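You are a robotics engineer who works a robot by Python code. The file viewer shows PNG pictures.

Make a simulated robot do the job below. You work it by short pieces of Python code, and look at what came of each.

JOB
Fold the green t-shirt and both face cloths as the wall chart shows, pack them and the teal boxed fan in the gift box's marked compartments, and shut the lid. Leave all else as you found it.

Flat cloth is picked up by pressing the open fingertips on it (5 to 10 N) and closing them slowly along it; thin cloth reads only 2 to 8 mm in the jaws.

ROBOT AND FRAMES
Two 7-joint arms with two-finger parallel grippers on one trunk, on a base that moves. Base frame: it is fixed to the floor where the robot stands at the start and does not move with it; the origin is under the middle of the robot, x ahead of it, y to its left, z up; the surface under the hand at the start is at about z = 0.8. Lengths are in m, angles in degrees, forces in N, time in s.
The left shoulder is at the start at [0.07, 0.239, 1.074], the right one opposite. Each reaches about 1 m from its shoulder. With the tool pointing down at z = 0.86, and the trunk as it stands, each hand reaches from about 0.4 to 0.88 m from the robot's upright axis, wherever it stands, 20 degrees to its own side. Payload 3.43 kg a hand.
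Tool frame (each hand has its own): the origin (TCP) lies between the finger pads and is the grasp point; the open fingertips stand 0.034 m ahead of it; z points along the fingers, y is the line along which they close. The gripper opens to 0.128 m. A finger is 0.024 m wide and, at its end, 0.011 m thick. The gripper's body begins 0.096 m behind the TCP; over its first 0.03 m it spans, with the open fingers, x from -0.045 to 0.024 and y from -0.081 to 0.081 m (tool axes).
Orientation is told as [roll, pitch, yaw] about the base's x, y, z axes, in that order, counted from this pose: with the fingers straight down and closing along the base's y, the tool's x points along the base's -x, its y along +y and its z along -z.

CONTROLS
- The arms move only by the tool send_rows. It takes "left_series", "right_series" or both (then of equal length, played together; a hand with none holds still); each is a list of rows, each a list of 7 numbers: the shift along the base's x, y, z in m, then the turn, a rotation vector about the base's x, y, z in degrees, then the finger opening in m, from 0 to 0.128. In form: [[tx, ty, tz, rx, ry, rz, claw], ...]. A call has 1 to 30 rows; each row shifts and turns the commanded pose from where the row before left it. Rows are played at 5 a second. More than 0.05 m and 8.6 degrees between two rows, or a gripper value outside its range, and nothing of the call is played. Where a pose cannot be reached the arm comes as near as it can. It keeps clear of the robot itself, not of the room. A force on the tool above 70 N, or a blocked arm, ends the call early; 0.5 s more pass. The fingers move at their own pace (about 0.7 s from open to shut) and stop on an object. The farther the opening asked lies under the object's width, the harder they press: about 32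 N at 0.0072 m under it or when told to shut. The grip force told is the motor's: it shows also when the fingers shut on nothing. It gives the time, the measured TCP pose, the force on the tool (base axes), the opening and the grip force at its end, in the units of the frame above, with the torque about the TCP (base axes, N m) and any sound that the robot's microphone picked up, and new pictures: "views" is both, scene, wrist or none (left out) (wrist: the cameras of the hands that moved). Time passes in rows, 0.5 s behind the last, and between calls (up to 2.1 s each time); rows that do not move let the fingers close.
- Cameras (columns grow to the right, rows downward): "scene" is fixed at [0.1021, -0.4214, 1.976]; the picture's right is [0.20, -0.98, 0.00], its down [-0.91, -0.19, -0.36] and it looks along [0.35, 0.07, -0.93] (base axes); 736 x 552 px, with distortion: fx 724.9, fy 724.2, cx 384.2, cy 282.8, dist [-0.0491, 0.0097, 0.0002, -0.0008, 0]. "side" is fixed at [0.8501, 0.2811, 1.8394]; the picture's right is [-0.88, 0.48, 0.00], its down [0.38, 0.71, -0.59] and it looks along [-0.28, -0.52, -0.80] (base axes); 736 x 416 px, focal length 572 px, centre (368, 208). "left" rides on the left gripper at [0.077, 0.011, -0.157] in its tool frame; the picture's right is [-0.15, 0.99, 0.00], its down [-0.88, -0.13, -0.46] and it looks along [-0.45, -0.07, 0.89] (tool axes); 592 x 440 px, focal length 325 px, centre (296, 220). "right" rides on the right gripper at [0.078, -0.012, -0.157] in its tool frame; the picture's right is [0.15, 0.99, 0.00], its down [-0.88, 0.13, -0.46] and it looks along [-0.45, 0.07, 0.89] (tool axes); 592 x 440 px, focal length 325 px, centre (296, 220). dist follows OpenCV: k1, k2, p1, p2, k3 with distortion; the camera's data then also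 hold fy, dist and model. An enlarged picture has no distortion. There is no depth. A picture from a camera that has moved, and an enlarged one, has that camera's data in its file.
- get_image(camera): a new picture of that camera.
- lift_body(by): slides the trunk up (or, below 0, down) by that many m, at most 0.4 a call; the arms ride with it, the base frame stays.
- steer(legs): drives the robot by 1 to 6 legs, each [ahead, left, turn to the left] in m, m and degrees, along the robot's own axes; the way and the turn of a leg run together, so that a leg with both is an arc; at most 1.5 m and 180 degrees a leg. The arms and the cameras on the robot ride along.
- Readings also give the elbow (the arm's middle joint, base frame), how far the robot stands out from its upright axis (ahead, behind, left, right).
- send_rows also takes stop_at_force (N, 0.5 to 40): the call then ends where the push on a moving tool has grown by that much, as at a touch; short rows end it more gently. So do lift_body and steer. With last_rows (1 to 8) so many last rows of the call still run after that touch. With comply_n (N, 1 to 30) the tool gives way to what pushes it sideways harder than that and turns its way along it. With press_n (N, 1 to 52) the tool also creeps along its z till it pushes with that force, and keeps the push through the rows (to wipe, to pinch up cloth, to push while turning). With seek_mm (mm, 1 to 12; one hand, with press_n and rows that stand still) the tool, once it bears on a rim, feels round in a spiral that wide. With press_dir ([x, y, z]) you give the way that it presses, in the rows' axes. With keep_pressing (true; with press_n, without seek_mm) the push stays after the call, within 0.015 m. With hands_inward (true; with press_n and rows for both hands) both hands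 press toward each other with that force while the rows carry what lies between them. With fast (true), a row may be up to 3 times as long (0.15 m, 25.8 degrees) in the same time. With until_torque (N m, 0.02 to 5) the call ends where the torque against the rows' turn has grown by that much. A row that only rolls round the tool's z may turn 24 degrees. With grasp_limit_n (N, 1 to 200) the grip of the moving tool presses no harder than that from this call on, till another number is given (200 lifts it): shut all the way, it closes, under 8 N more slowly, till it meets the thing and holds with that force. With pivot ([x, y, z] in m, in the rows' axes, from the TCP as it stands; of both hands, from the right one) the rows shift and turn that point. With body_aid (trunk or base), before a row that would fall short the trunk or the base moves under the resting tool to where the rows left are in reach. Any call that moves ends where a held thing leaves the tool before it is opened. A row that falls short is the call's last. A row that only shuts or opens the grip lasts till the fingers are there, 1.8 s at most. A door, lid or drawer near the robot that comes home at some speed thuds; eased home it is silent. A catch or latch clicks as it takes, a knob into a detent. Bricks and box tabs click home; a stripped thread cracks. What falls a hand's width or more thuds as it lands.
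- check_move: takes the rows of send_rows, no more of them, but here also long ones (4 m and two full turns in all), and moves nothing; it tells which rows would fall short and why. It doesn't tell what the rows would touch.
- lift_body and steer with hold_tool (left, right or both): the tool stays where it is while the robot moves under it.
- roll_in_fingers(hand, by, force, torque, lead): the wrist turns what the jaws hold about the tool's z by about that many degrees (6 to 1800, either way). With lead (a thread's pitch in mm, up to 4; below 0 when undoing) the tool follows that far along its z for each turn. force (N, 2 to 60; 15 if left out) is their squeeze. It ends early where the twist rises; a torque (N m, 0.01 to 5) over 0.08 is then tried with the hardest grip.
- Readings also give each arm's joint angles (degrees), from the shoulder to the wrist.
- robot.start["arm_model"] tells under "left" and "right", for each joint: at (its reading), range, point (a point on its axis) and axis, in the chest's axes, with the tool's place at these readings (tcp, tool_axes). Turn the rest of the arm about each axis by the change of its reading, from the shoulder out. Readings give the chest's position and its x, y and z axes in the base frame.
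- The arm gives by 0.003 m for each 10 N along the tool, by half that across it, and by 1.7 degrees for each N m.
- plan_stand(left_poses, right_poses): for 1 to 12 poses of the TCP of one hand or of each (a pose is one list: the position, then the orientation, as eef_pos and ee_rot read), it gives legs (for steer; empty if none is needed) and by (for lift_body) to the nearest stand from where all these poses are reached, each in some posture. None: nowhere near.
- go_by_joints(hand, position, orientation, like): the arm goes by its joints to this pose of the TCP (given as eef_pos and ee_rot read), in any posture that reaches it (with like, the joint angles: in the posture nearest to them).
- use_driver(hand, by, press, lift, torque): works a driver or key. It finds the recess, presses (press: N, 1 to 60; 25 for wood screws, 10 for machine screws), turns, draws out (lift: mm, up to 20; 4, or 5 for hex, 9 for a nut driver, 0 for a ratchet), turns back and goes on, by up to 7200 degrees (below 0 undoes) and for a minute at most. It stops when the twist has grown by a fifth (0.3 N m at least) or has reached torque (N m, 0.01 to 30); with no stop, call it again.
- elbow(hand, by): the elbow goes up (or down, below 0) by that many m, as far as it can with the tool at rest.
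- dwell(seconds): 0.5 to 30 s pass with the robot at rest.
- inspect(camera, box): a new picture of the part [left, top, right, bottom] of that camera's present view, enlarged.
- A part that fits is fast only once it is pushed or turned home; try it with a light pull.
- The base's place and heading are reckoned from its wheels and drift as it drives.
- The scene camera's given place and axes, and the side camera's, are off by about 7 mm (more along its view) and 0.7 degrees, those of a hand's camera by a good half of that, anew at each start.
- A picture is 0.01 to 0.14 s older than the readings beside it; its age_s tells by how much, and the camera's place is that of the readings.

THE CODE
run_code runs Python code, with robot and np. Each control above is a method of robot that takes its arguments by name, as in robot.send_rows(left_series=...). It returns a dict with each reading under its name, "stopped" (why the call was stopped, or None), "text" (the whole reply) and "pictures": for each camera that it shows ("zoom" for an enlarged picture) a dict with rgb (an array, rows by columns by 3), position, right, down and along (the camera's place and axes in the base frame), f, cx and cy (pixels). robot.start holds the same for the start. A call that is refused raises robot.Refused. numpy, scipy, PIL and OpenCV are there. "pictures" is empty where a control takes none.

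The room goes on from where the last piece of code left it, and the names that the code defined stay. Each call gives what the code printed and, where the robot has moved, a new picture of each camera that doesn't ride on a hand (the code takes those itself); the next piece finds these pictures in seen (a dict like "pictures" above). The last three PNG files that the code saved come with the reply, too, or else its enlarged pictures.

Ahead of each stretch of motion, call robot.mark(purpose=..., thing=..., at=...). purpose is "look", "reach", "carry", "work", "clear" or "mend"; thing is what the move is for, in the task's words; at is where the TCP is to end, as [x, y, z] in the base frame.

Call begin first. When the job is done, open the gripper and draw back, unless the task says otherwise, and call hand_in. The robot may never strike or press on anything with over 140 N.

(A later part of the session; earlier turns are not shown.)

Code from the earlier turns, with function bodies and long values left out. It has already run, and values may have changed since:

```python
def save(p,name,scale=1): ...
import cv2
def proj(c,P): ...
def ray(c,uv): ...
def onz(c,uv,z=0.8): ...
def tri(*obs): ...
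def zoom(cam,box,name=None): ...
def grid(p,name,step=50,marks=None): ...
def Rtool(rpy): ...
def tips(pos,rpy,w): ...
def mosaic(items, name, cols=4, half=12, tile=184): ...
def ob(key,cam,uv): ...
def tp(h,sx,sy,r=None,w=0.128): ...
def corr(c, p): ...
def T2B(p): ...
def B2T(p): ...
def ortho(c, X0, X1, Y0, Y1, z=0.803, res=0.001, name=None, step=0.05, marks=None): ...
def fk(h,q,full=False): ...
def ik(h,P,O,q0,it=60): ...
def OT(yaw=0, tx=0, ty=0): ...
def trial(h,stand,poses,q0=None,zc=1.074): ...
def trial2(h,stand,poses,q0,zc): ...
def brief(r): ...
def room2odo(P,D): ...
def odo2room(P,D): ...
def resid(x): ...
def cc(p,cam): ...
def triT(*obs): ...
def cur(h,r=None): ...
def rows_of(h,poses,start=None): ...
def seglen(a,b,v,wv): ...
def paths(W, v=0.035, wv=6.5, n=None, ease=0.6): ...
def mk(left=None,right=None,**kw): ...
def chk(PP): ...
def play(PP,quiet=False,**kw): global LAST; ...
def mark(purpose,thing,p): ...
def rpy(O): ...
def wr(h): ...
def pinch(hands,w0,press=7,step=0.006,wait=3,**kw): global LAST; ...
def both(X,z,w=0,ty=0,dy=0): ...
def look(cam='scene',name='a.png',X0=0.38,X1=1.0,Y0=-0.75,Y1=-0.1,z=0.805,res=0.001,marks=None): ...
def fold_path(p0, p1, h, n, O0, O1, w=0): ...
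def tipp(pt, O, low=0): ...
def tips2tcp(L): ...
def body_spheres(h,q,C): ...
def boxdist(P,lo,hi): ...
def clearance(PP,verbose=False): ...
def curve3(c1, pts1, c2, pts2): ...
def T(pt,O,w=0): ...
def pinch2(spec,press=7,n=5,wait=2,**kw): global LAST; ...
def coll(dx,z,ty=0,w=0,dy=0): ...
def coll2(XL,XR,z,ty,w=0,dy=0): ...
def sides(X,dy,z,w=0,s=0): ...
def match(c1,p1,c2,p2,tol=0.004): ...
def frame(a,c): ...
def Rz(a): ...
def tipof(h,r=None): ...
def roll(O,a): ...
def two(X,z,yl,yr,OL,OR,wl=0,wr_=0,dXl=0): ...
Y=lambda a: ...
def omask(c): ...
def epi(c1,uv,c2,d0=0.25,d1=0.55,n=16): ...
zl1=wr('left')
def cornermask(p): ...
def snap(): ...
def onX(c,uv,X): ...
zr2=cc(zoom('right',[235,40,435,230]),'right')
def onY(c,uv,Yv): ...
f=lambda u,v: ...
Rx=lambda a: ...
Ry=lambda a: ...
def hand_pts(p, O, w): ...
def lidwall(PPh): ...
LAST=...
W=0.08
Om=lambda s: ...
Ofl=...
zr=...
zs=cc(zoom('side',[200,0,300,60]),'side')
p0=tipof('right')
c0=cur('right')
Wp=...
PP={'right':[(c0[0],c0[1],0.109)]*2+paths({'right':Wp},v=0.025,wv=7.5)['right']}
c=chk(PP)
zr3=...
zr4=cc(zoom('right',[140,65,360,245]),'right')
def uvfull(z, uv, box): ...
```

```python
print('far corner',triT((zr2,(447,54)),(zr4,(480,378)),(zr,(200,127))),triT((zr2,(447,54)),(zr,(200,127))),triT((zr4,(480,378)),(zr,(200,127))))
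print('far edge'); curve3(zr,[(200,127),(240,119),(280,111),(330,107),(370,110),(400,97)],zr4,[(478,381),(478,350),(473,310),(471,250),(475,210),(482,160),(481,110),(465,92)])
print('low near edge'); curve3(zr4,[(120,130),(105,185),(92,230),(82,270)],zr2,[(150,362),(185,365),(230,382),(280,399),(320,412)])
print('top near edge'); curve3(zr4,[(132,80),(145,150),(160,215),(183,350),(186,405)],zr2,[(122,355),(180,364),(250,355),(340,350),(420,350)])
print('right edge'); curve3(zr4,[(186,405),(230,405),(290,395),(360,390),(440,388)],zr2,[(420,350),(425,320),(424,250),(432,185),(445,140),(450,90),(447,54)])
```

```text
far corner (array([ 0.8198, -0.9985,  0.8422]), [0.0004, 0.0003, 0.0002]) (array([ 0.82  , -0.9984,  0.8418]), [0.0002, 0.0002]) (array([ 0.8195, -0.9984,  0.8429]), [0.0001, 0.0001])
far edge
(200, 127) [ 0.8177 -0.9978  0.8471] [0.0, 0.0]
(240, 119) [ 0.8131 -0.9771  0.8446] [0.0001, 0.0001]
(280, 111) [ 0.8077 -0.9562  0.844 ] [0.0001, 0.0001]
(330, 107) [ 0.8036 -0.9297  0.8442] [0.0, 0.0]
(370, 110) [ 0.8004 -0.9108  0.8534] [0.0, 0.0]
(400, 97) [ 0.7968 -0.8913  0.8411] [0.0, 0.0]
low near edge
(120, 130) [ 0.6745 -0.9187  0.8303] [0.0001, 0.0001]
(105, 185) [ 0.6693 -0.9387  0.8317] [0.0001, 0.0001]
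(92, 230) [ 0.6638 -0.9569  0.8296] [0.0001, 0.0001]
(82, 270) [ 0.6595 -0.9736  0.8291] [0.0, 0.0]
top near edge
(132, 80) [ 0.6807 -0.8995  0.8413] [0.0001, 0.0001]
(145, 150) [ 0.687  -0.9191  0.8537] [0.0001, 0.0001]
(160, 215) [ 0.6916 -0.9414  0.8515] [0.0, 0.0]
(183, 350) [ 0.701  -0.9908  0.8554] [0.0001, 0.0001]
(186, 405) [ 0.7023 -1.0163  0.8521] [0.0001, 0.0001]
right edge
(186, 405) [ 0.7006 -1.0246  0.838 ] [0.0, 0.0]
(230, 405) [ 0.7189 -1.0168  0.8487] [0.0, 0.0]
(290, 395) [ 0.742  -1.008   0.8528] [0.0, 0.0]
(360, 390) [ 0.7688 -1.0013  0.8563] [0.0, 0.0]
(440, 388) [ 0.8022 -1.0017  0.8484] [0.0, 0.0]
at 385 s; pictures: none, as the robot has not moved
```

```python
O=OT(-90,0,13); w=0.11
PP=mk(right=[T((0.7655,-0.972,0.885),O,w),T((0.7645,-0.975,0.848),O,w)],v=0.02,wv=5)
P2=paths({'right':[PP['right'][-1],T((0.7365,-0.975,0.847),O,w)]},v=0.007)['right']
P3=paths({'right':[P2[-1],T((0.745,-0.972,0.875),O,w),T((0.752,-0.94,0.93),OT(-90,0,2),w)]},v=0.025)['right']
PQ={'right':PP['right']+P2+P3}
c=chk(PQ); print(len(PQ['right']),c['text'][:400]); clearance(PQ); print(np.array(lidwall(PQ['right'])).T)
if 'every row' in c['text'] and min(min(x) for x in lidwall(PQ['right']))>0.012:
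    mark('work','orange face cloth',P2[-1][0])
    r=play(PP)
    zr5=cc(zoom('right',[140,60,480,310]),'right'); grid(zr5,'zr5.png')
    zs=cc(zoom('side',[220,0,320,50]),'side'); grid(zs,'zs.png')
```

```text
18 rows: every row is in reach
18 every row is in reach
{'lid right': (0.025, 6)} end q [ 118.   54. -122.  124.  102.  -56.  -28.] [  99.   59. -105.   79.  -83.   86.  -71.]
[[0.139 0.127 0.11  0.092 0.08  0.08  0.081 0.084 0.089 0.095 0.101 0.106
  0.109 0.104 0.104 0.122 0.132 0.137]
 [0.072 0.066 0.053 0.036 0.028 0.026 0.025 0.028 0.033 0.039 0.045 0.051
  0.053 0.05  0.05  0.065 0.075 0.079]]
t 386.4 stopped None
left T [ 0.6366 -0.2066  1.0019] rot [6.2, -17.5, -110.5] F [0.4, 0.8, -0.6] w 0.0381 g 0.0 q [118.0, 54.4, -122.5, 123.7, 101.3, -55.3, -27.6] elb [0.43 0.14 1.32]
right T [ 0.7718 -0.9754  0.8814] rot [-12.9, 0.0, -109.9] F [0.3, 1.1, 0.0] w 0.1091 g 0.0 q [89.4, 49.4, -106.6, 56.0, -79.3, 88.4, -84.4] elb [ 0.49 -0.98  1.19]
right joints allow a turn about the tool's z of: [260.0, -80.0]
at 386 s; pictures: scene, side, zr5.png, zs.png
```

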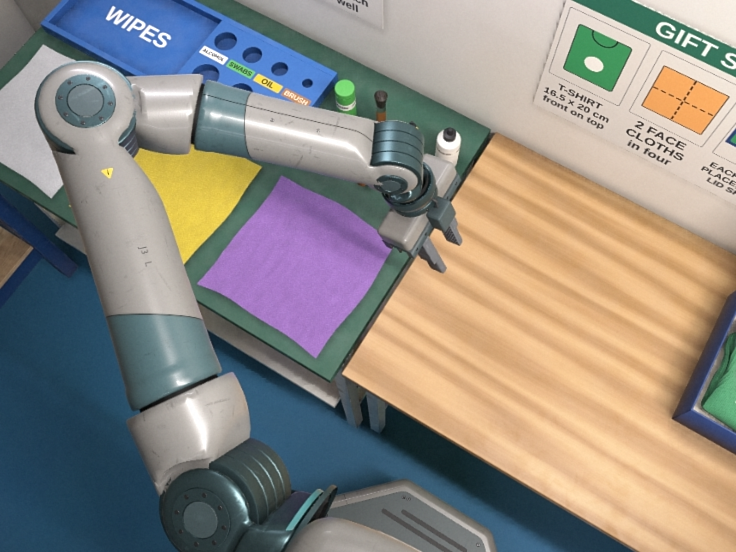

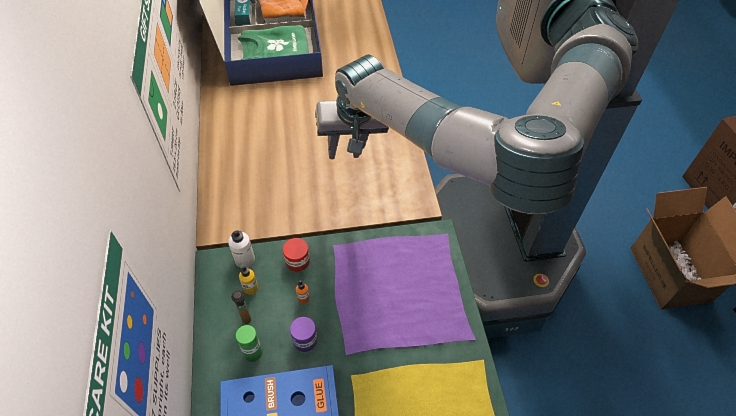

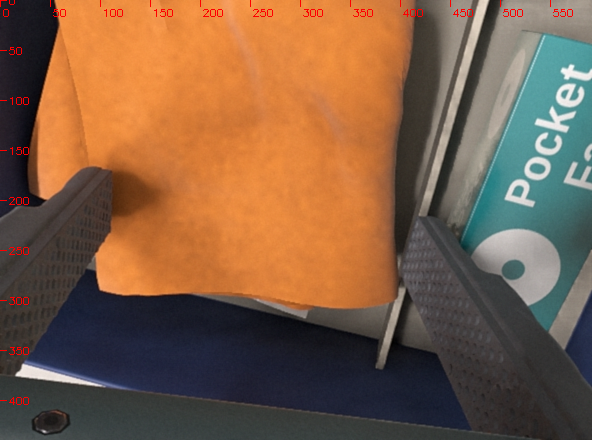

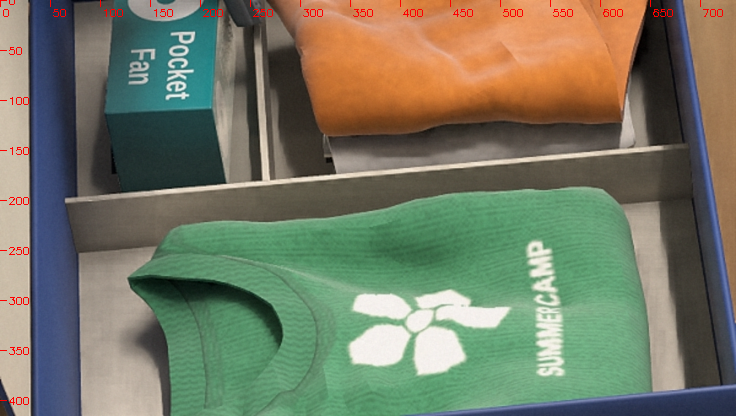

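```python
r=play({'right':P2})
zr5=cc(zoom('right',[140,60,480,310]),'right'); grid(zr5,'zr5.png')
zs=cc(zoom('side',[220,0,320,50]),'side'); grid(zs,'zs.png')
ortho(wr('right'),0.63,0.87,-1.07,-0.85,z=0.845,res=0.0004,name='a.png')
```

```text
t 388.0 stopped None
left T [ 0.6366 -0.2067  1.0019] rot [6.2, -17.5, -110.5] F [-0.1, 0.9, -0.4] w 0.0381 g 0.1 q [118.0, 54.4, -122.5, 123.7, 101.3, -55.3, -27.6] elb [0.43 0.14 1.32]
right T [ 0.7444 -0.9753  0.8802] rot [-12.8, 0.0, -109.9] F [0.8, 0.7, -0.5] w 0.1091 g 0.7 q [90.2, 54.1, -106.7, 64.8, -80.5, 87.5, -80.3] elb [ 0.47 -1.    1.2 ]
right joints allow a turn about the tool's z of: [250.0, -90.0]
at 388 s; pictures: scene, side, zr5.png, zs.png, a.png
```

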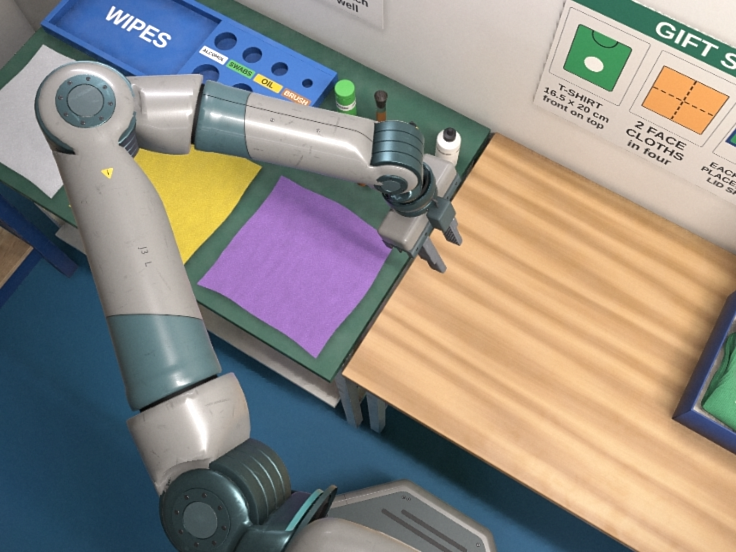

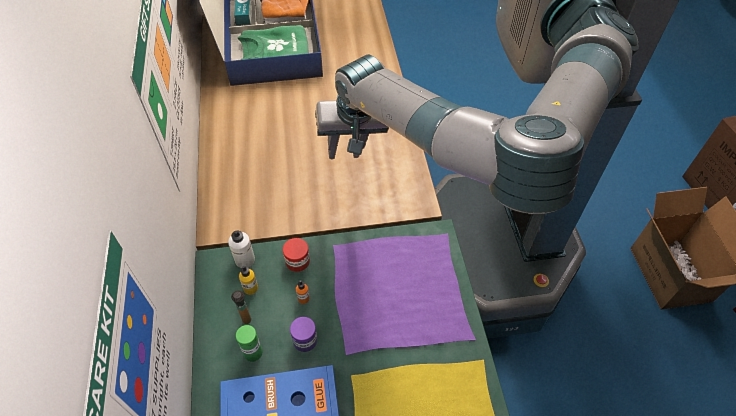

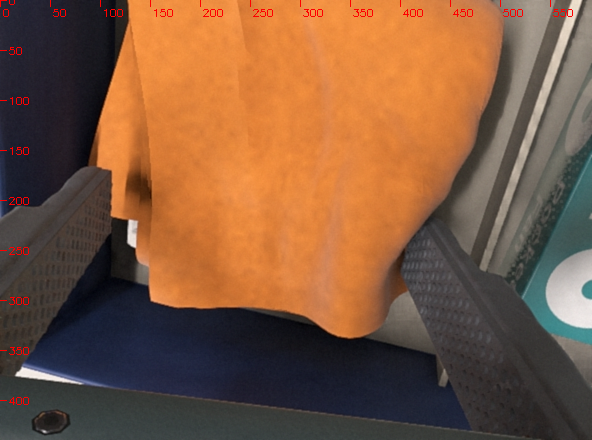

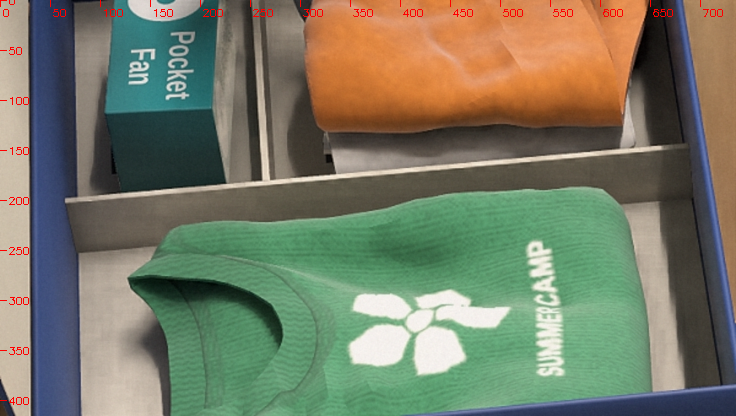

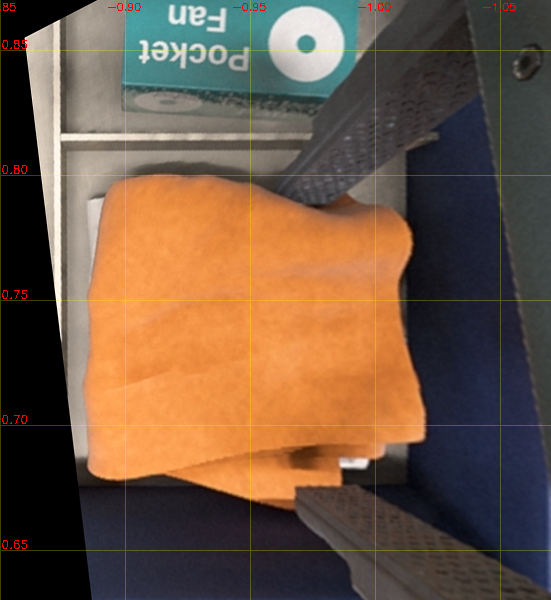

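```python
PP=mk(right=[T((0.740,-0.973,0.875),OT(-90,0,12),0.11),T((0.742,-0.965,0.905),OT(-90,0,4),0.11)],v=0.02)
mark('clear','orange face cloth',PP['right'][-1][0])
r=play(PP)
zr6=cc(zoom('right',[140,40,440,260]),'right'); grid(zr6,'zr6.png')
zs=cc(zoom('side',[220,0,320,50]),'side'); grid(zs,'zs.png')
ortho(wr('right'),0.63,0.87,-1.07,-0.85,z=0.845,res=0.0004,name='a.png')
```

```text
t 389.6 stopped None
left T [ 0.6368 -0.2066  1.0018] rot [6.1, -17.5, -110.5] F [0.3, 1.1, -0.3] w 0.0381 g 0.0 q [118.0, 54.3, -122.5, 123.6, 101.3, -55.3, -27.7] elb [0.43 0.14 1.32]
right T [ 0.7448 -0.9645  0.9389] rot [-4.5, -0.1, -109.6] F [0.3, 0.8, -1.0] w 0.1091 g 0.0 q [96.0, 60.1, -104.3, 77.0, -84.0, 86.0, -74.0] elb [ 0.43 -1.03  1.22]
right joints allow a turn about the tool's z of: [250.0, -90.0]
at 390 s; pictures: scene, side, zr6.png, zs.png, a.png
```

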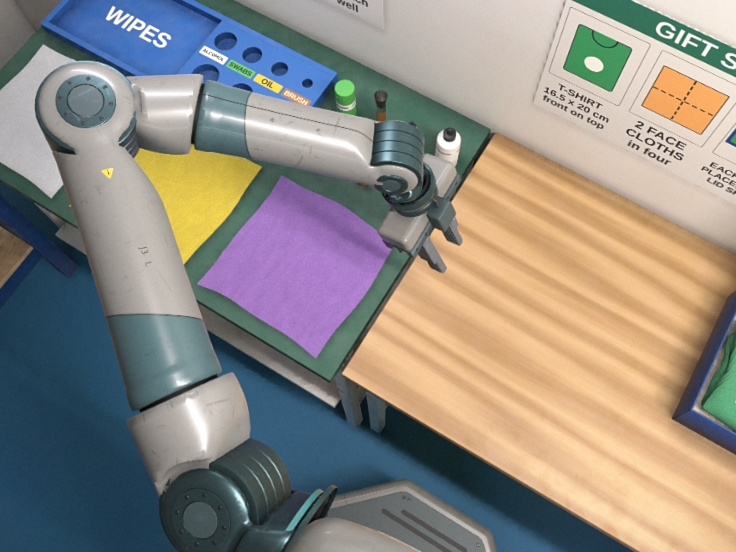

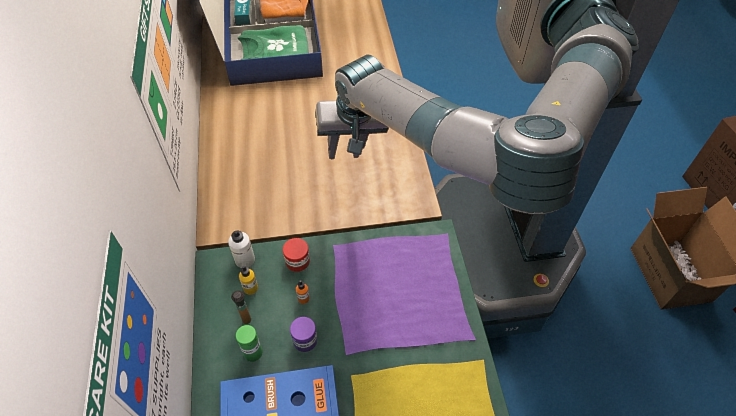

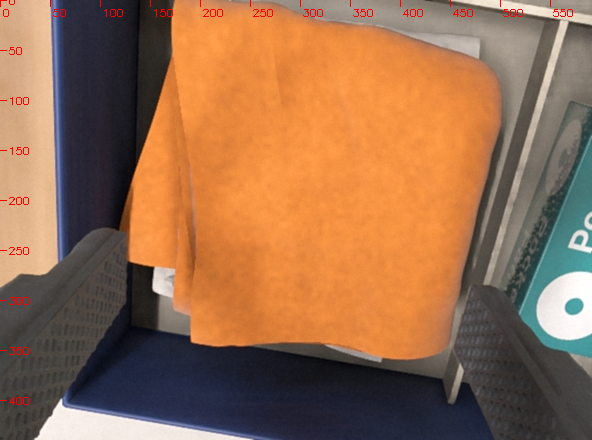

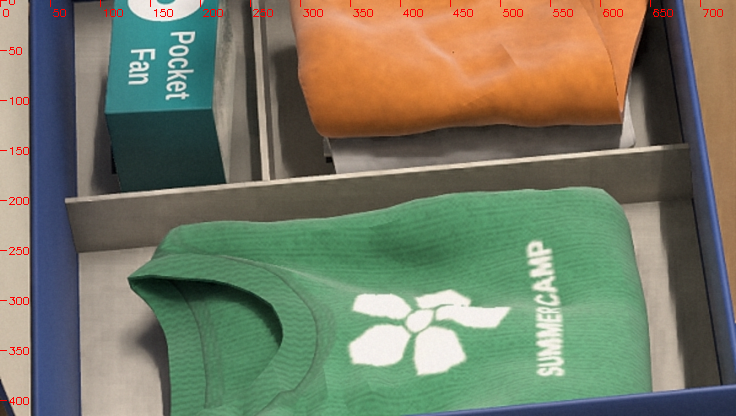

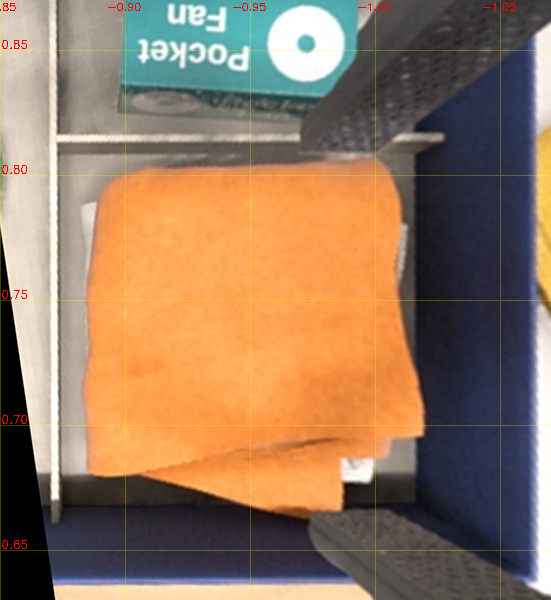

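```python
print('far edge'); curve3(zs,[(308,110),(299,75),(298,35),(295,5)],zr6,[(480,57),(500,80),(499,130),(485,200),(470,260),(455,320),(445,350),(410,358)])
HX,HZ=0.897,0.886
def lidpt(th,r,Yv=-0.845): return np.array([HX-r*np.cos(np.radians(th)),Yv,HZ+r*np.sin(np.radians(th))])
print(lidpt(96.5,0.248),lidpt(96.5,0.271))
def Ofork(beta,side): return Ry(-beta)@Rx(side)@OT(-90)
for th,be,sd in [(96.5,30,0),(60,35,10),(30,48,25),(0,60,35),(0,55,30),(0,60,25),(0,50,25)]:
    O=Ofork(be,sd); p=lidpt(th,0.258)
    q,e=ik('right',tipp(p,O)-B2T(LAST['chest position']),O,np.array(LAST['right_joint angles'])); print(th,be,sd,np.round(q),round(e,4))
print(robot.start['arm_model']['right']['range'])
```

```text
far edge
(308, 110) [ 0.8    -0.8949  0.8409] [0.0, 0.0]
(299, 75) [ 0.8019 -0.9072  0.8485] [0.0, 0.0]
(298, 35) [ 0.8001 -0.9134  0.8621] [0.0, 0.0]
(295, 5) [ 0.8001 -0.926   0.867 ] [0.0, 0.0]
[ 0.9251 -0.845   1.1324] [ 0.9277 -0.845   1.1553]
96.5 30 0 [109.  48. -96.  74. -94.  75. -62.] 0.0001
60 35 10 [108.  73. -93. 110. -93.  68. -54.] 0.0
30 48 25 [ 91.  95. -96. 125. -90.  34. -73.] 0.0
0 60 35 [ 108.   97. -140.  118.  -22.   12. -163.] 0.0161
0 55 30 [  94.   95. -127.  120.  -45.    5. -137.] 0.0002
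0 60 25 [  61.   94. -100.  124.  -59.   -9. -126.] 0.0002
0 50 25 [  76.   94. -107.  124. -118.   10.  -58.] 0.0002
[[-66.0, 170.0], [-23.0, 147.0], [-147.0, 147.0], [2.0, 144.0], [-164.0, 164.0], [-115.0, 115.0], [-172.0, 172.0]]
at 390 s; pictures: none, as the robot has not moved
```

```python
from scipy import ndimage as ndi
zsb=cc(zoom('side',[255,0,315,25]),'side'); zr7=cc(zoom('right',[200,30,400,230]),'right')
def samp(c,P):
    uv=proj(c,T2B(P.reshape(-1,3))).reshape(P.shape[:2]+(2,)).astype(np.float32)
    g=c['rgb'].astype(np.float32)[...,1]
    return cv2.remap(g,uv[...,0],uv[...,1],cv2.INTER_LINEAR,borderValue=np.nan)
def sweep(c1,c2,X,Yv,half=0.012,zs_=np.arange(0.825,0.885,0.001),s1=1.2,s2=5):
    g=np.arange(-half-0.006,half+0.006,0.0005); XX,YY=np.meshgrid(X+g,Yv+g); out=[]
    for z in zs_:
        P=np.stack([XX,YY,np.full_like(XX,z)],-1); A=[samp(c,P) for c in(c1,c2)]
        if np.isnan(A[0]).any() or np.isnan(A[1]).any(): out.append(-1); continue
        A=[(ndi.gaussian_filter(a,s1)-ndi.gaussian_filter(a,s2))[12:-12,12:-12].ravel() for a in A]
        out.append(np.corrcoef(*A)[0,1])
    i=int(np.argmax(out)); return round(zs_[i],3),round(out[i],2)
for X_ in (0.78,0.755,0.73,0.705):
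    print(X_,[sweep(zsb,zr7,X_,y,s1=2,s2=7) for y in(-0.905,-0.925,-0.945)])
print('before push, two wrist views')
for X_ in (0.78,0.755,0.73,0.71):
    print(X_,[sweep(zr2,zr4,X_,y) for y in(-0.905,-0.93,-0.955,-0.98)])
```

```text
0.78 [(np.float64(0.854), np.float64(0.43)), (np.float64(0.825), np.float64(0.31)), (np.float64(0.833), np.float64(0.12))]
0.755 [(np.float64(0.852), np.float64(0.42)), (np.float64(0.851), np.float64(0.42)), (np.float64(0.838), np.float64(0.01))]
0.73 [(np.float64(0.851), np.float64(0.63)), (np.float64(0.848), np.float64(0.56)), (np.float64(0.835), np.float64(0.17))]
0.705 [(np.float64(0.85), np.float64(0.48)), (np.float64(0.829), np.float64(0.17)), (np.float64(0.83), np.float64(0.19))]
before push, two wrist views
0.78 [(np.float64(0.856), np.float64(0.77)), (np.float64(0.854), np.float64(0.66)), (np.float64(0.849), np.float64(0.82)), (np.float64(0.848), np.float64(0.81))]
0.755 [(np.float64(0.85), np.float64(0.73)), (np.float64(0.847), np.float64(0.81)), (np.float64(0.847), np.float64(0.81)), (np.float64(0.845), np.float64(0.88))]
0.73 [(np.float64(0.847), np.float64(0.84)), (np.float64(0.845), np.float64(0.73)), (np.float64(0.846), np.float64(0.55)), (np.float64(0.847), np.float64(0.82))]
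0.71 [(np.float64(0.848), np.float64(0.89)), (np.float64(0.847), np.float64(0.6)), (np.float64(0.868), np.float64(0.11)), (np.float64(0.854), np.float64(0.08))]
at 390 s; pictures: 675_zoom.png, 676_zoom.png
```

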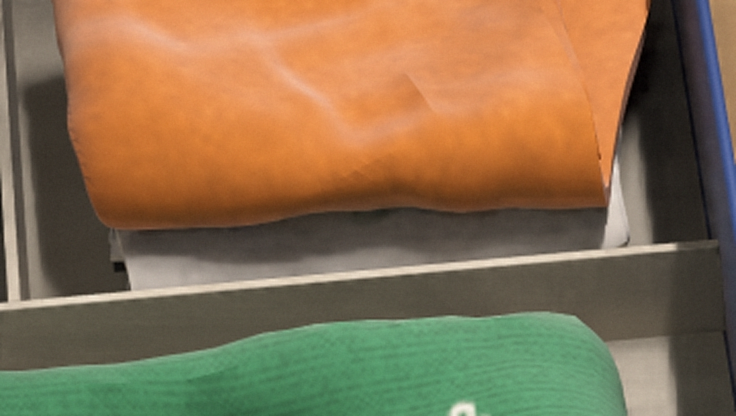

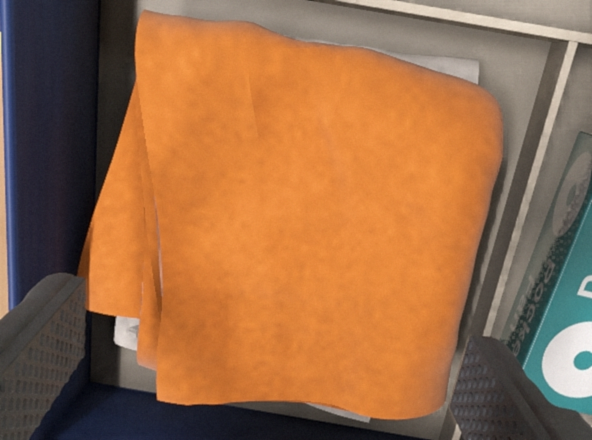

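```python
RE=0.271; TT=0.003
def fork(th,beta,side,d,g,off=0.0,Yv=-0.845):
    O=Ofork(beta,side); b=np.radians(beta); axz=np.array([np.sin(b),0,-np.cos(b)]); yup=np.array([np.cos(b),0,np.sin(b)])
    mu=np.radians(beta-(90-th))
    if mu>0: P=lidpt(th,RE-d/np.cos(mu),Yv)
    else: P=lidpt(th,RE,Yv)+d*axz
    P=P+(g/2+TT/2-off)*yup+np.array([0,d*np.tan(np.radians(side))*0.5,0])
    return T(P,O,g)
def arc(th0,th1,n,b1=50,s1=30,g=0.028):
    out=[]
    for th in np.linspace(th0,th1,n):
        s=(96.5-th)/96.5
        out.append(fork(th,30+(b1-30)*s,s1*s,0.022-0.008*s,g))
    return out
pre=fork(96.5,30,0,0.022,0.04,off=0.006); pre_up=(pre[0]+np.array([0.0,0,0.04]),pre[1],0.04)
print(pre[0]+pre[1][:,2]*0.034)
A=[T((0.765,-0.92,1.04),Ofork(12,0),0.07),T((0.835,-0.865,1.17),Ofork(25,0),0.045),pre_up]
PA=mk(right=A,v=0.04)
print(np.array(lidwall(PA['right']+[pre])).T)
for b1,s1 in ((50,30),(45,30),(45,20),(50,15),(45,40),(55,40)):
    rows=PA['right']+[pre]+arc(96.5,0,14,b1,s1)
    c=chk({'right':rows}); print(b1,s1,c['text'][:250]); clearance({'right':rows})
```

```text
[ 0.938  -0.845   1.1358]
[[ 0.144  0.151  0.155  0.158  0.159  0.154  0.141  0.123  0.101  0.067
   0.032  0.012  0.012]
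 [ 0.085  0.094  0.102  0.105  0.105  0.1    0.091  0.138  0.111  0.075
   1.     1.    -0.038]]
27 rows: every row is in reach
50 30 every row is in reach
{'wall right': (0.026, 11), 'lid right': (0.005, 12)} end q [ 118.   54. -122.  124.  101.  -55.  -28.] [  85.   93. -115.  120.  -72.   10. -104.]
27 rows: every row is in reach
45 30 every row is in reach
{'wall right': (0.026, 11), 'lid right': (0.005, 12)} end q [ 118.   54. -122.  124.  101.  -55.  -28.] [  85.   92. -112.  119.  -76.   17.  -96.]
27 rows: every row is in reach
45 20 every row is in reach
{'wall right': (0.026, 11), 'lid right': (0.005, 12)} end q [ 118.   54. -122.  124.  101.  -55.  -28.] [  87.   92. -113.  127. -126.   23.  -46.]
27 rows: every row is in reach
50 15 every row is in reach
{'wall right': (0.026, 11), 'lid right': (0.005, 12)} end q [ 118.   54. -122.  124.  101.  -55.  -28.] [  87.   92. -116.  131. -155.   26.  -21.]
27 rows: every row is in reach
45 40 every row is in reach
{'wall right': (0.026, 11), 'lid right': (0.005, 12)} end q [ 118.   54. -122.  124.  101.  -55.  -28.] [  85.   90. -114.  111.  -32.   24. -140.]
27 rows: every row is in reach
55 40 every row is in reach
{'wall right': (0.026, 11), 'lid right': (0.005, 12)} end q [ 118.   54. -122.  124.  101.  -55.  -28.] [ 112.   92. -145.  112.  -10.   20. -170.]
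at 390 s; pictures: scene, side
```

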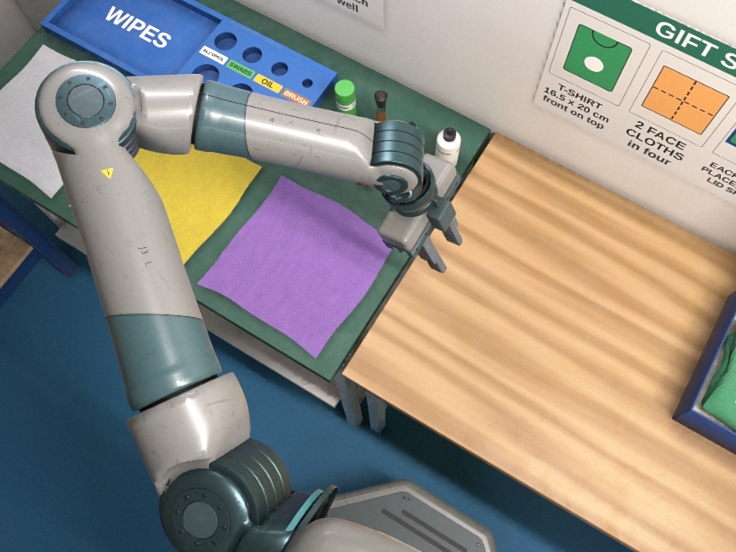

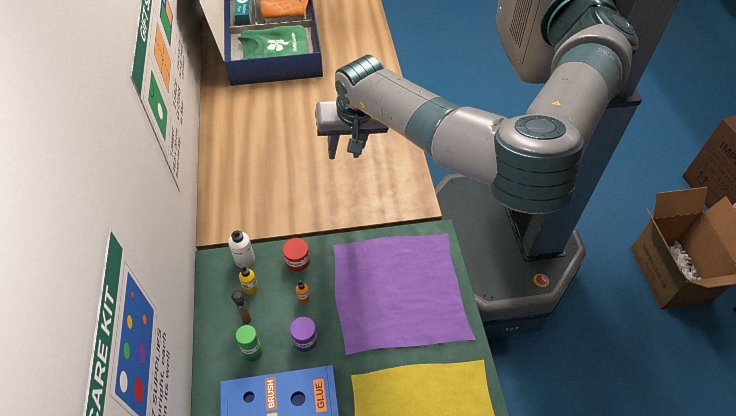

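```python
A=[T((0.765,-0.92,1.04),Ofork(12,0),0.07),T((0.83,-0.865,1.16),Ofork(25,0),0.045),T((0.91,-0.845,1.19),Ofork(30,0),0.036)]
PA=mk(right=A,v=0.04); c=chk(PA); print(c['text'][:200]); print(np.array(lidwall(PA['right'])).T)
for p,O,w in PA['right'][-5:]: print(np.round(p+O[:,2]*0.034,3))
if 'every row' in c['text']:
    mark('reach','gift box lid',pre[0])
    r=play(PA)
    zr=wr('right'); grid(zr,'zr.png',marks=proj(zr,T2B([lidpt(96.5,rr,y) for rr in(0.248,0.271) for y in(-0.825,-0.865)]+[lidpt(96.5,0.248,y) for y in(-0.75,-1.04)])))
    zt=cc(zoom('right',[220,80,420,230]),'right'); grid(zt,'zt.png')
```

```text
11 rows: every row is in reach
every row is in reach
[[0.144 0.151 0.155 0.159 0.159 0.153 0.137 0.118 0.092 0.06  0.042]
 [0.086 0.094 0.103 0.105 0.105 0.098 0.087 0.129 1.    1.    1.   ]]
[ 0.805 -0.88   1.132]
[ 0.828 -0.866  1.158]
[ 0.857 -0.856  1.175]
[ 0.891 -0.848  1.186]
[ 0.91  -0.845  1.19 ]
t 393.1 stopped None
left T [ 0.6366 -0.2063  1.0018] rot [6.1, -17.5, -110.5] F [0.3, 0.9, -0.1] w 0.0381 g 0.0 q [117.9, 54.4, -122.6, 123.7, 101.2, -55.2, -27.6] elb [0.43 0.14 1.32]
right T [ 0.8928 -0.8443  1.2195] rot [30.2, -0.1, -109.6] F [0.4, -0.5, -0.2] w 0.0601 g 0.2 q [113.6, 48.7, -95.0, 76.2, -92.1, 79.2, -62.1] elb [ 0.47 -0.97  1.33]
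right joints allow a turn about the tool's z of: [230.0, -110.0]
at 394 s; pictures: scene, side, zr.png, zt.png
```

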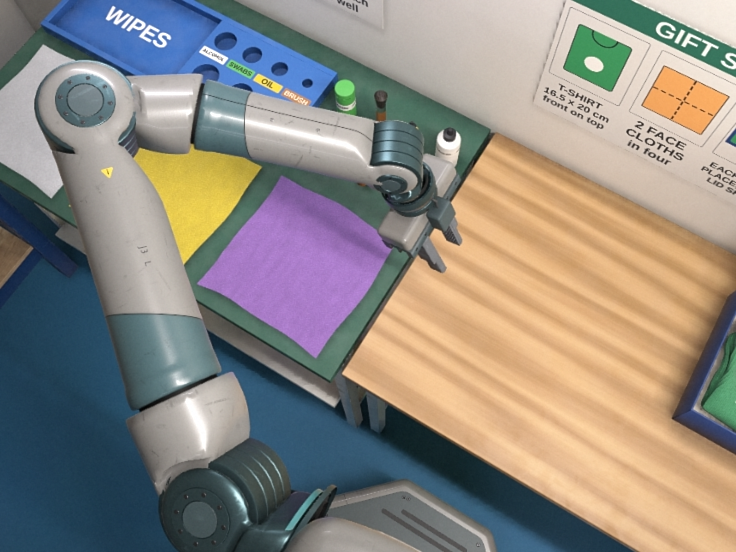

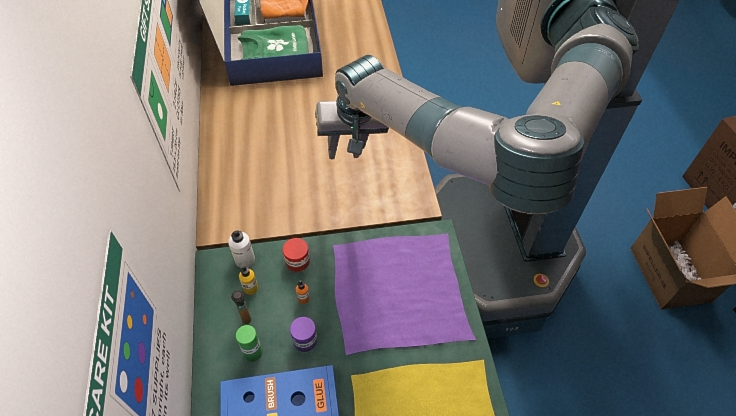

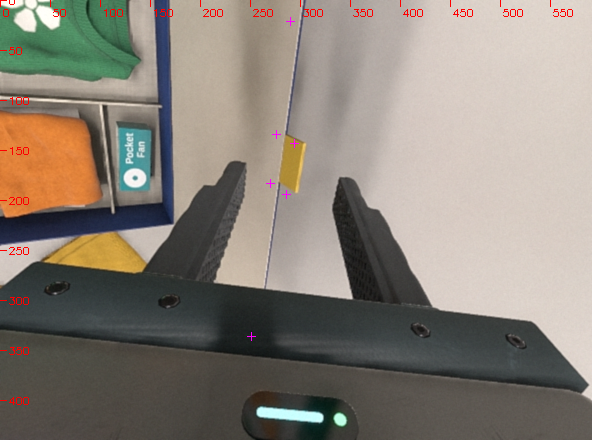

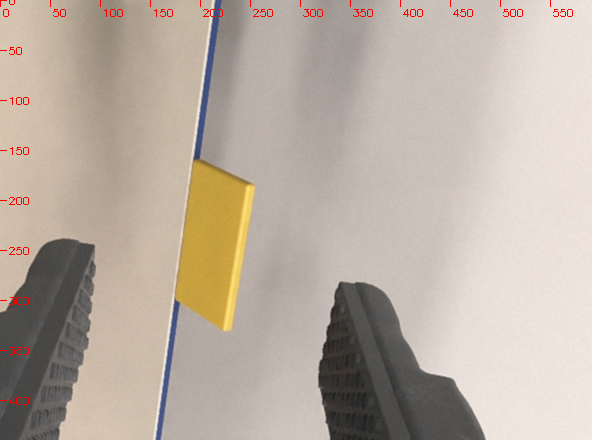

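```python
f=lambda u,v:(380+(u+.5)/3-.5,(v+.5)/3-.5)
for nm,a_,b_ in [('base L',(196,160),(386,487)),('end L',(251,185),(387,522)),('base R',(177,298),(347,477)),('end R',(228,331),(348,514))]: print(nm,triT((zt,a_),(zl1,f(*b_))))
# lid plane from the side camera's view of its left edge: X=0.8977+0.104*(z-0.8844)
def onplane(c,uv,x0,k):
    P0=B2T(np.array(c['position'])); d=np.array(c['along'])+np.array(c['right'])*(uv[0]-c['cx'])/c['f']+np.array(c['down'])*(uv[1]-c['cy'])/c['f']; d=B2T(np.array(c['position'])+d)-P0
    s=(x0+k*(P0[2]-0.8844)-P0[0])/(d[0]-k*d[2]); return np.round(P0+s*d,4)
for k in(0.104,0.125,0.14): print(k,[onplane(zt,uv,0.8977,k) for uv in[(196,160),(177,298),(251,185),(228,331),(211,0),(156,439)]])
print('back rim',[np.round(B2T(onz(zr,uv,0.884)),4) for uv in[(171,5),(172,110),(173,221)]])
print('right rim',[np.round(B2T(onz(zr,uv,0.884)),4) for uv in[(2,241),(170,224)]])
```

```text
base L (array([ 0.9337, -0.8242,  1.1343]), [0.0011, 0.0011])
end L (array([ 0.9367, -0.8247,  1.1563]), [0.0003, 0.0003])
base R (array([ 0.933 , -0.8633,  1.1346]), [0.0004, 0.0004])
end R (array([ 0.9351, -0.8632,  1.1587]), [0.0, 0.0])
0.104 [array([ 0.925 , -0.8213,  1.1472]), array([ 0.925 , -0.8578,  1.1474]), array([ 0.9274, -0.821 ,  1.1696]), array([ 0.9274, -0.8576,  1.1701]), array([ 0.9247, -0.7849,  1.1444]), array([ 0.925 , -0.9012,  1.1468])]
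0.125 [array([ 0.9296, -0.8233,  1.1395]), array([ 0.9296, -0.8612,  1.1397]), array([ 0.9324, -0.8232,  1.1621]), array([ 0.9325, -0.8612,  1.1627]), array([ 0.9292, -0.7855,  1.1367]), array([ 0.9295, -0.9062,  1.139 ])]
0.14 [array([ 0.9327, -0.8247,  1.1343]), array([ 0.9327, -0.8635,  1.1344]), array([ 0.9359, -0.8246,  1.157 ]), array([ 0.9359, -0.8637,  1.1576]), array([ 0.9323, -0.7859,  1.1315]), array([ 0.9326, -0.9095,  1.1338])]
back rim [array([ 0.9022, -0.7411,  0.884 ]), array([ 0.9012, -0.8603,  0.884 ]), array([ 0.8998, -1.0287,  0.884 ])]
right rim [array([ 0.6958, -1.0304,  0.884 ]), array([ 0.8952, -1.0335,  0.884 ])]
at 394 s; pictures: none, as the robot has not moved
```

```python
HX,HZ,RE,TH0=0.899,0.8855,0.2745,97.8
def arc(th0,th1,n,b1=48,s1=18,g=0.028):
    out=[]
    for th in np.linspace(th0,th1,n):
        s=(TH0-th)/TH0
        out.append(fork(th,30+(b1-30)*s,s1*s,0.021-0.006*s,g,Yv=-0.844))
    return out
pre=fork(TH0,30,0,0.021,0.03,off=0.007,Yv=-0.844); print(pre[0]+pre[1][:,2]*0.034)
PP=mk(right=[T((0.933,-0.844,1.168),Ofork(30,0),0.03),pre],v=0.012)
print([np.round(p+O[:,2]*0.034,3) for p,O,w in PP['right']], np.array(lidwall(PP['right'])).T[0])
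PP['right']=[(p,O,0.03) for p,O,w in PP['right']]
r=play(PP,grasp_limit_n=20,stop_at_force=5)
zt=cc(zoom('right',[220,110,400,245]),'right'); grid(zt,'zt.png')
```

```text
[ 0.9409 -0.844   1.1359]
[array([ 0.915, -0.844,  1.187]), array([ 0.923, -0.844,  1.181]), array([ 0.931, -0.844,  1.172]), array([ 0.935, -0.844,  1.163]), array([ 0.939, -0.844,  1.152]), array([ 0.941, -0.844,  1.142]), array([ 0.941, -0.844,  1.136])] [0.038 0.03  0.023 0.019 0.016 0.014 0.014]
t 397.6 stopped None
left T [ 0.6366 -0.2063  1.0018] rot [6.2, -17.5, -110.5] F [0.2, 0.8, -0.3] w 0.0381 g 0.2 q [117.9, 54.4, -122.6, 123.7, 101.2, -55.2, -27.6] elb [0.43 0.14 1.32]
right T [ 0.9237 -0.8443  1.1651] rot [29.9, 0.0, -110.2] F [0.8, 0.3, -0.5] w 0.0301 g 0.1 q [108.2, 46.7, -95.4, 72.3, -94.0, 74.3, -62.9] elb [ 0.49 -0.96  1.3 ]
right joints allow a turn about the tool's z of: [230.0, -100.0]
at 398 s; pictures: scene, side, zt.png
```

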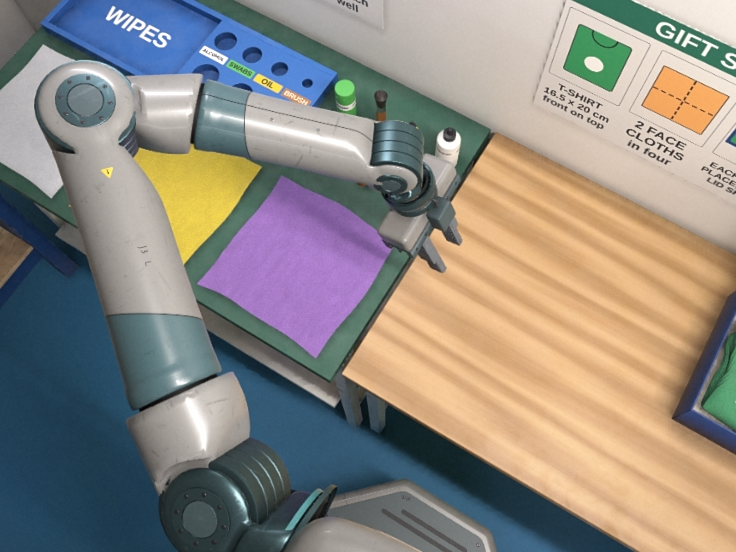

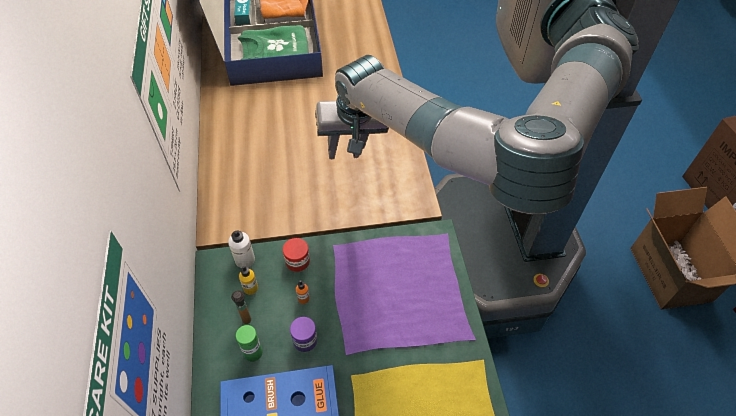

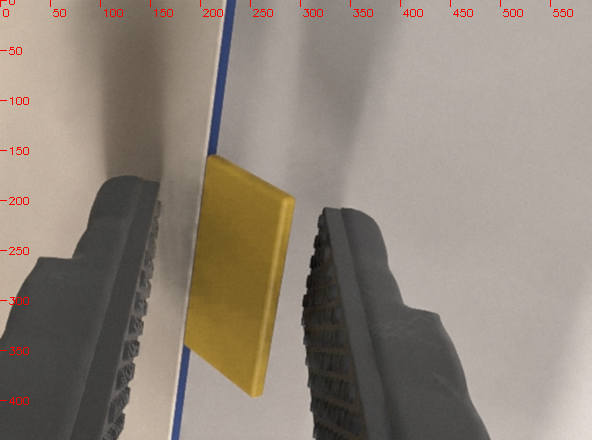

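```python
ths=[96.5,94.5,92,89,85.5,81.5,77,72.5,68,63.5,59,55,52,50.5]
rows=[arc(t,t,1)[0] for t in ths]
c=chk({'right':rows}); print(c['text'][:200])
mark('work','gift box lid',arc(0,0,1)[0][0])
r=play({'right':rows})
zt=cc(zoom('right',[220,110,400,245]),'right'); grid(zt,'zt.png',marks=proj(zt,T2B([lidpt(50.5,rr,y) for rr in(0.252,RE) for y in(-0.8245,-0.8635)])))
zs=cc(zoom('side',[185,0,345,100]),'side'); grid(zs,'zs.png')
```

```text
14 rows: every row is in reach
every row is in reach
t 400.8 stopped None
left T [ 0.6366 -0.2068  1.0019] rot [6.1, -17.5, -110.5] F [0.0, 0.9, -0.7] w 0.0381 g 0.0 q [118.0, 54.3, -122.4, 123.5, 101.5, -55.4, -27.8] elb [0.43 0.14 1.32]
right T [ 0.7272 -0.8478  1.1194] rot [38.9, 6.8, -104.3] F [0.7, -1.0, -0.7] w 0.0271 g 0.8 q [107.7, 77.1, -93.9, 118.4, -99.6, 65.2, -48.3] elb [ 0.31 -1.08  1.24]
right joints allow a turn about the tool's z of: [220.0, -120.0]
at 401 s; pictures: scene, side, zt.png, zs.png
```

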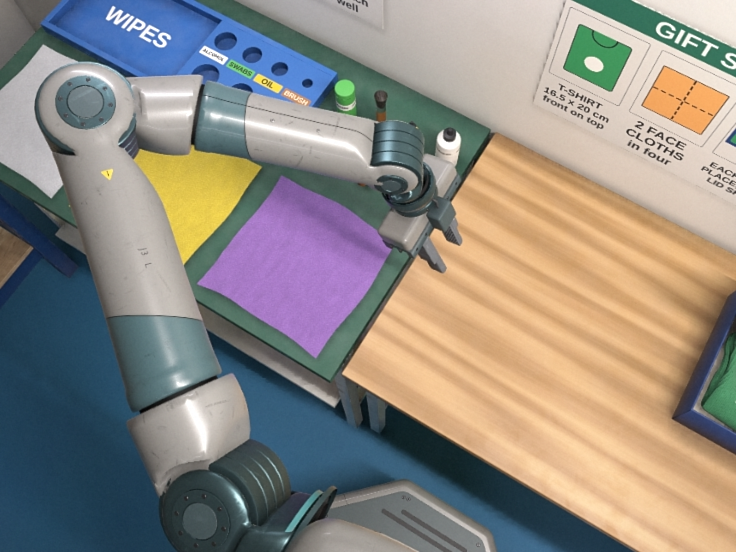

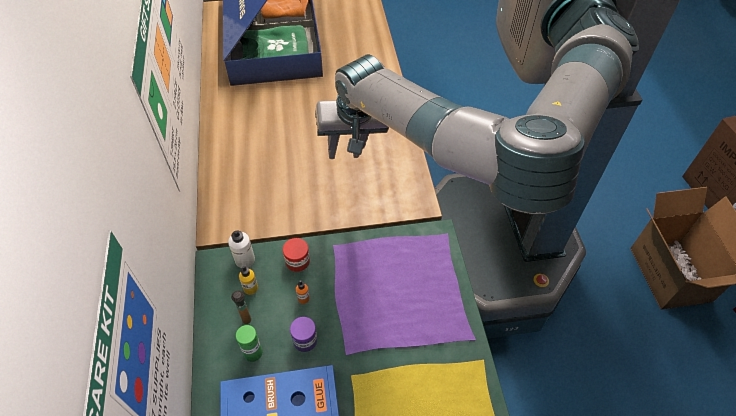

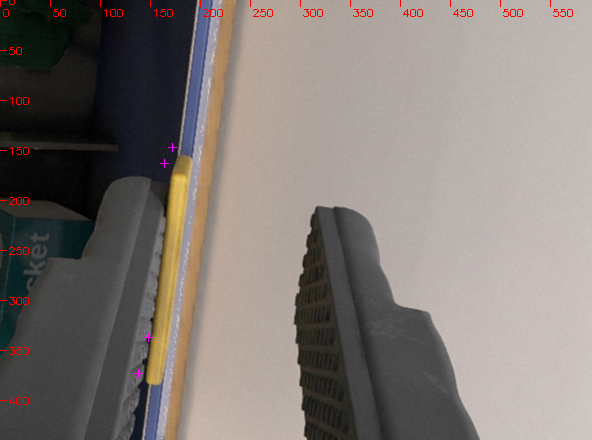

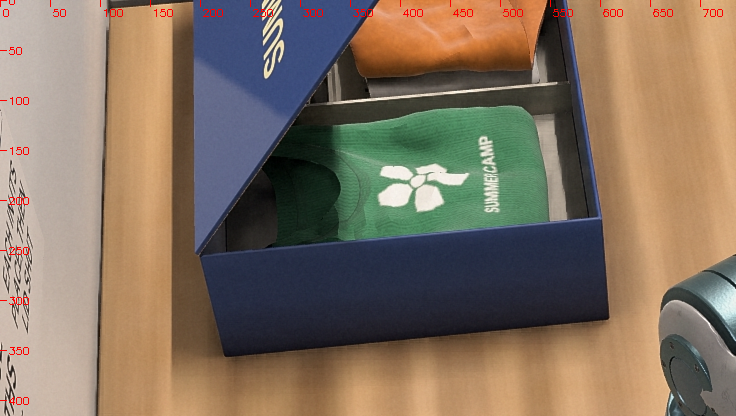

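```python
ths=[49,46,42,37.5,33,28.5,24,19.5,15.5,12,9,6.6,4.7,3.3,2.3,1.5,0.9,0.4,0.0]
rows=[arc(t,t,1)[0] for t in ths]
c=chk({'right':rows}); print(c['text'][:200]); clearance({'right':rows})
H=hand_pts(*rows[-1]); print('finger pts',np.round(H[24:48][np.argsort(-H[24:48,0])[:6]],3),'lowest',H[:,2].min())
if 'every row' in c['text']:
    r=play({'right':rows})
    zt=cc(zoom('right',[200,100,420,265]),'right'); grid(zt,'zt.png')
    zs=cc(zoom('side',[205,0,345,100]),'side'); grid(zs,'zs.png')
```

```text
19 rows: every row is in reach
every row is in reach
{} end q [ 118.   54. -122.  124.  102.  -55.  -28.] [  88.   92. -116.  129. -142.   23.  -33.]
finger pts [[ 0.521 -0.937  1.07 ]
 [ 0.52  -0.915  1.079]
 [ 0.512 -0.894  1.08 ]
 [ 0.51  -0.842  1.02 ]
 [ 0.5   -0.8    1.029]
 [ 0.499 -0.875  1.075]] lowest 0.8659218923167262
t 404.9 stopped None
left T [ 0.6365 -0.2069  1.002 ] rot [6.2, -17.5, -110.5] F [0.1, 0.6, -0.1] w 0.0381 g 0.1 q [118.0, 54.3, -122.4, 123.4, 101.6, -55.4, -27.9] elb [0.43 0.14 1.32]
right T [ 0.6214 -0.8523  0.9083] rot [49.6, 12.1, -95.9] F [-1.1, 0.4, -0.8] w 0.0275 g 0.5 q [83.7, 93.2, -111.4, 129.5, -141.9, 22.5, -32.5] elb [ 0.19 -1.1   1.19]
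right joints allow a turn about the tool's z of: [210.0, -140.0]
at 405 s; pictures: scene, side, zt.png, zs.png
```

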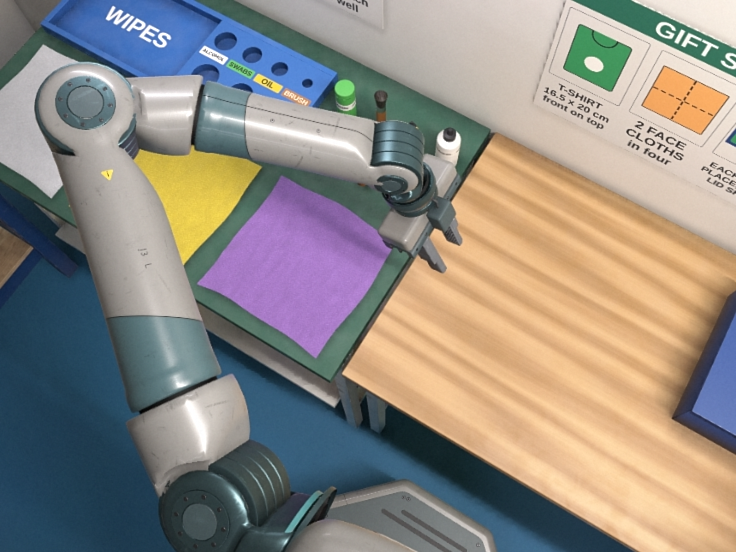

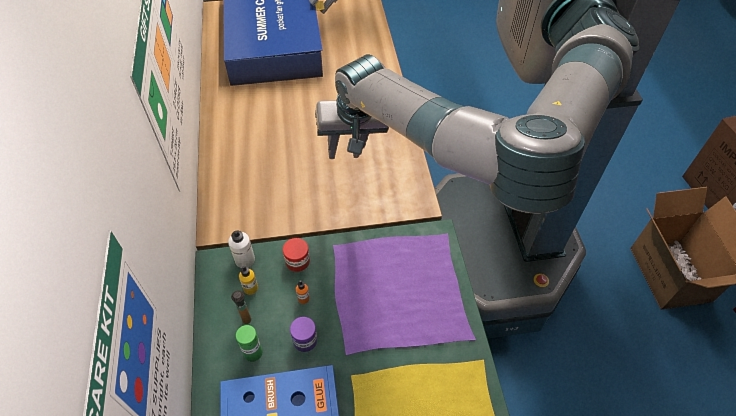

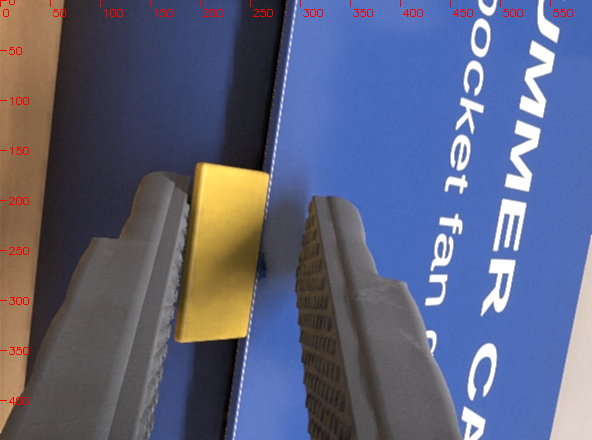

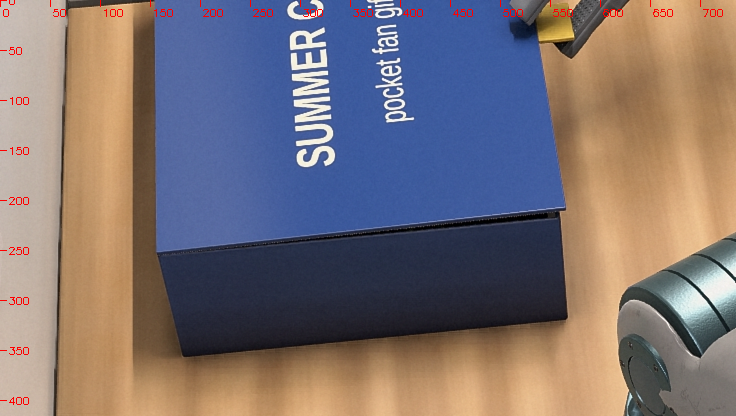

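```python
w=0.028
r=robot.send_rows(right_series=[[0,0,-0.002,0,0,0,w]]*9,stop_at_force=6); LAST=r; brief(r); print([l for l in r['text'].split('\n') if 'sound' in l or 'click' in l or 'thud' in l]); print(tipof('right'))
zt=cc(zoom('right',[200,100,420,265]),'right'); grid(zt,'zt.png')
zs=cc(zoom('side',[205,0,345,100]),'side'); grid(zs,'zs.png')
```

```text
t 407.0 stopped stopped in row 8 (right hand): the force on the tool changed by as much as was asked; the commanded pose now lies on the row's line, as far along as the tool got
left T [ 0.6367 -0.2069  1.0017] rot [6.1, -17.5, -110.5] F [-0.2, 0.9, -0.2] w 0.0381 g 0.1 q [118.0, 54.2, -122.4, 123.4, 101.6, -55.4, -27.9] elb [0.43 0.14 1.32]
right T [ 0.6218 -0.8517  0.8997] rot [49.9, 12.1, -95.8] F [1.4, -0.1, 1.6] w 0.0273 g 0.5 q [82.9, 92.6, -112.3, 128.9, -146.4, 21.5, -28.8] elb [ 0.2  -1.1   1.19]
['heard: click']
[ 0.6459 -0.841   0.8783]
at 407 s; pictures: scene, side, zt.png, zs.png
```

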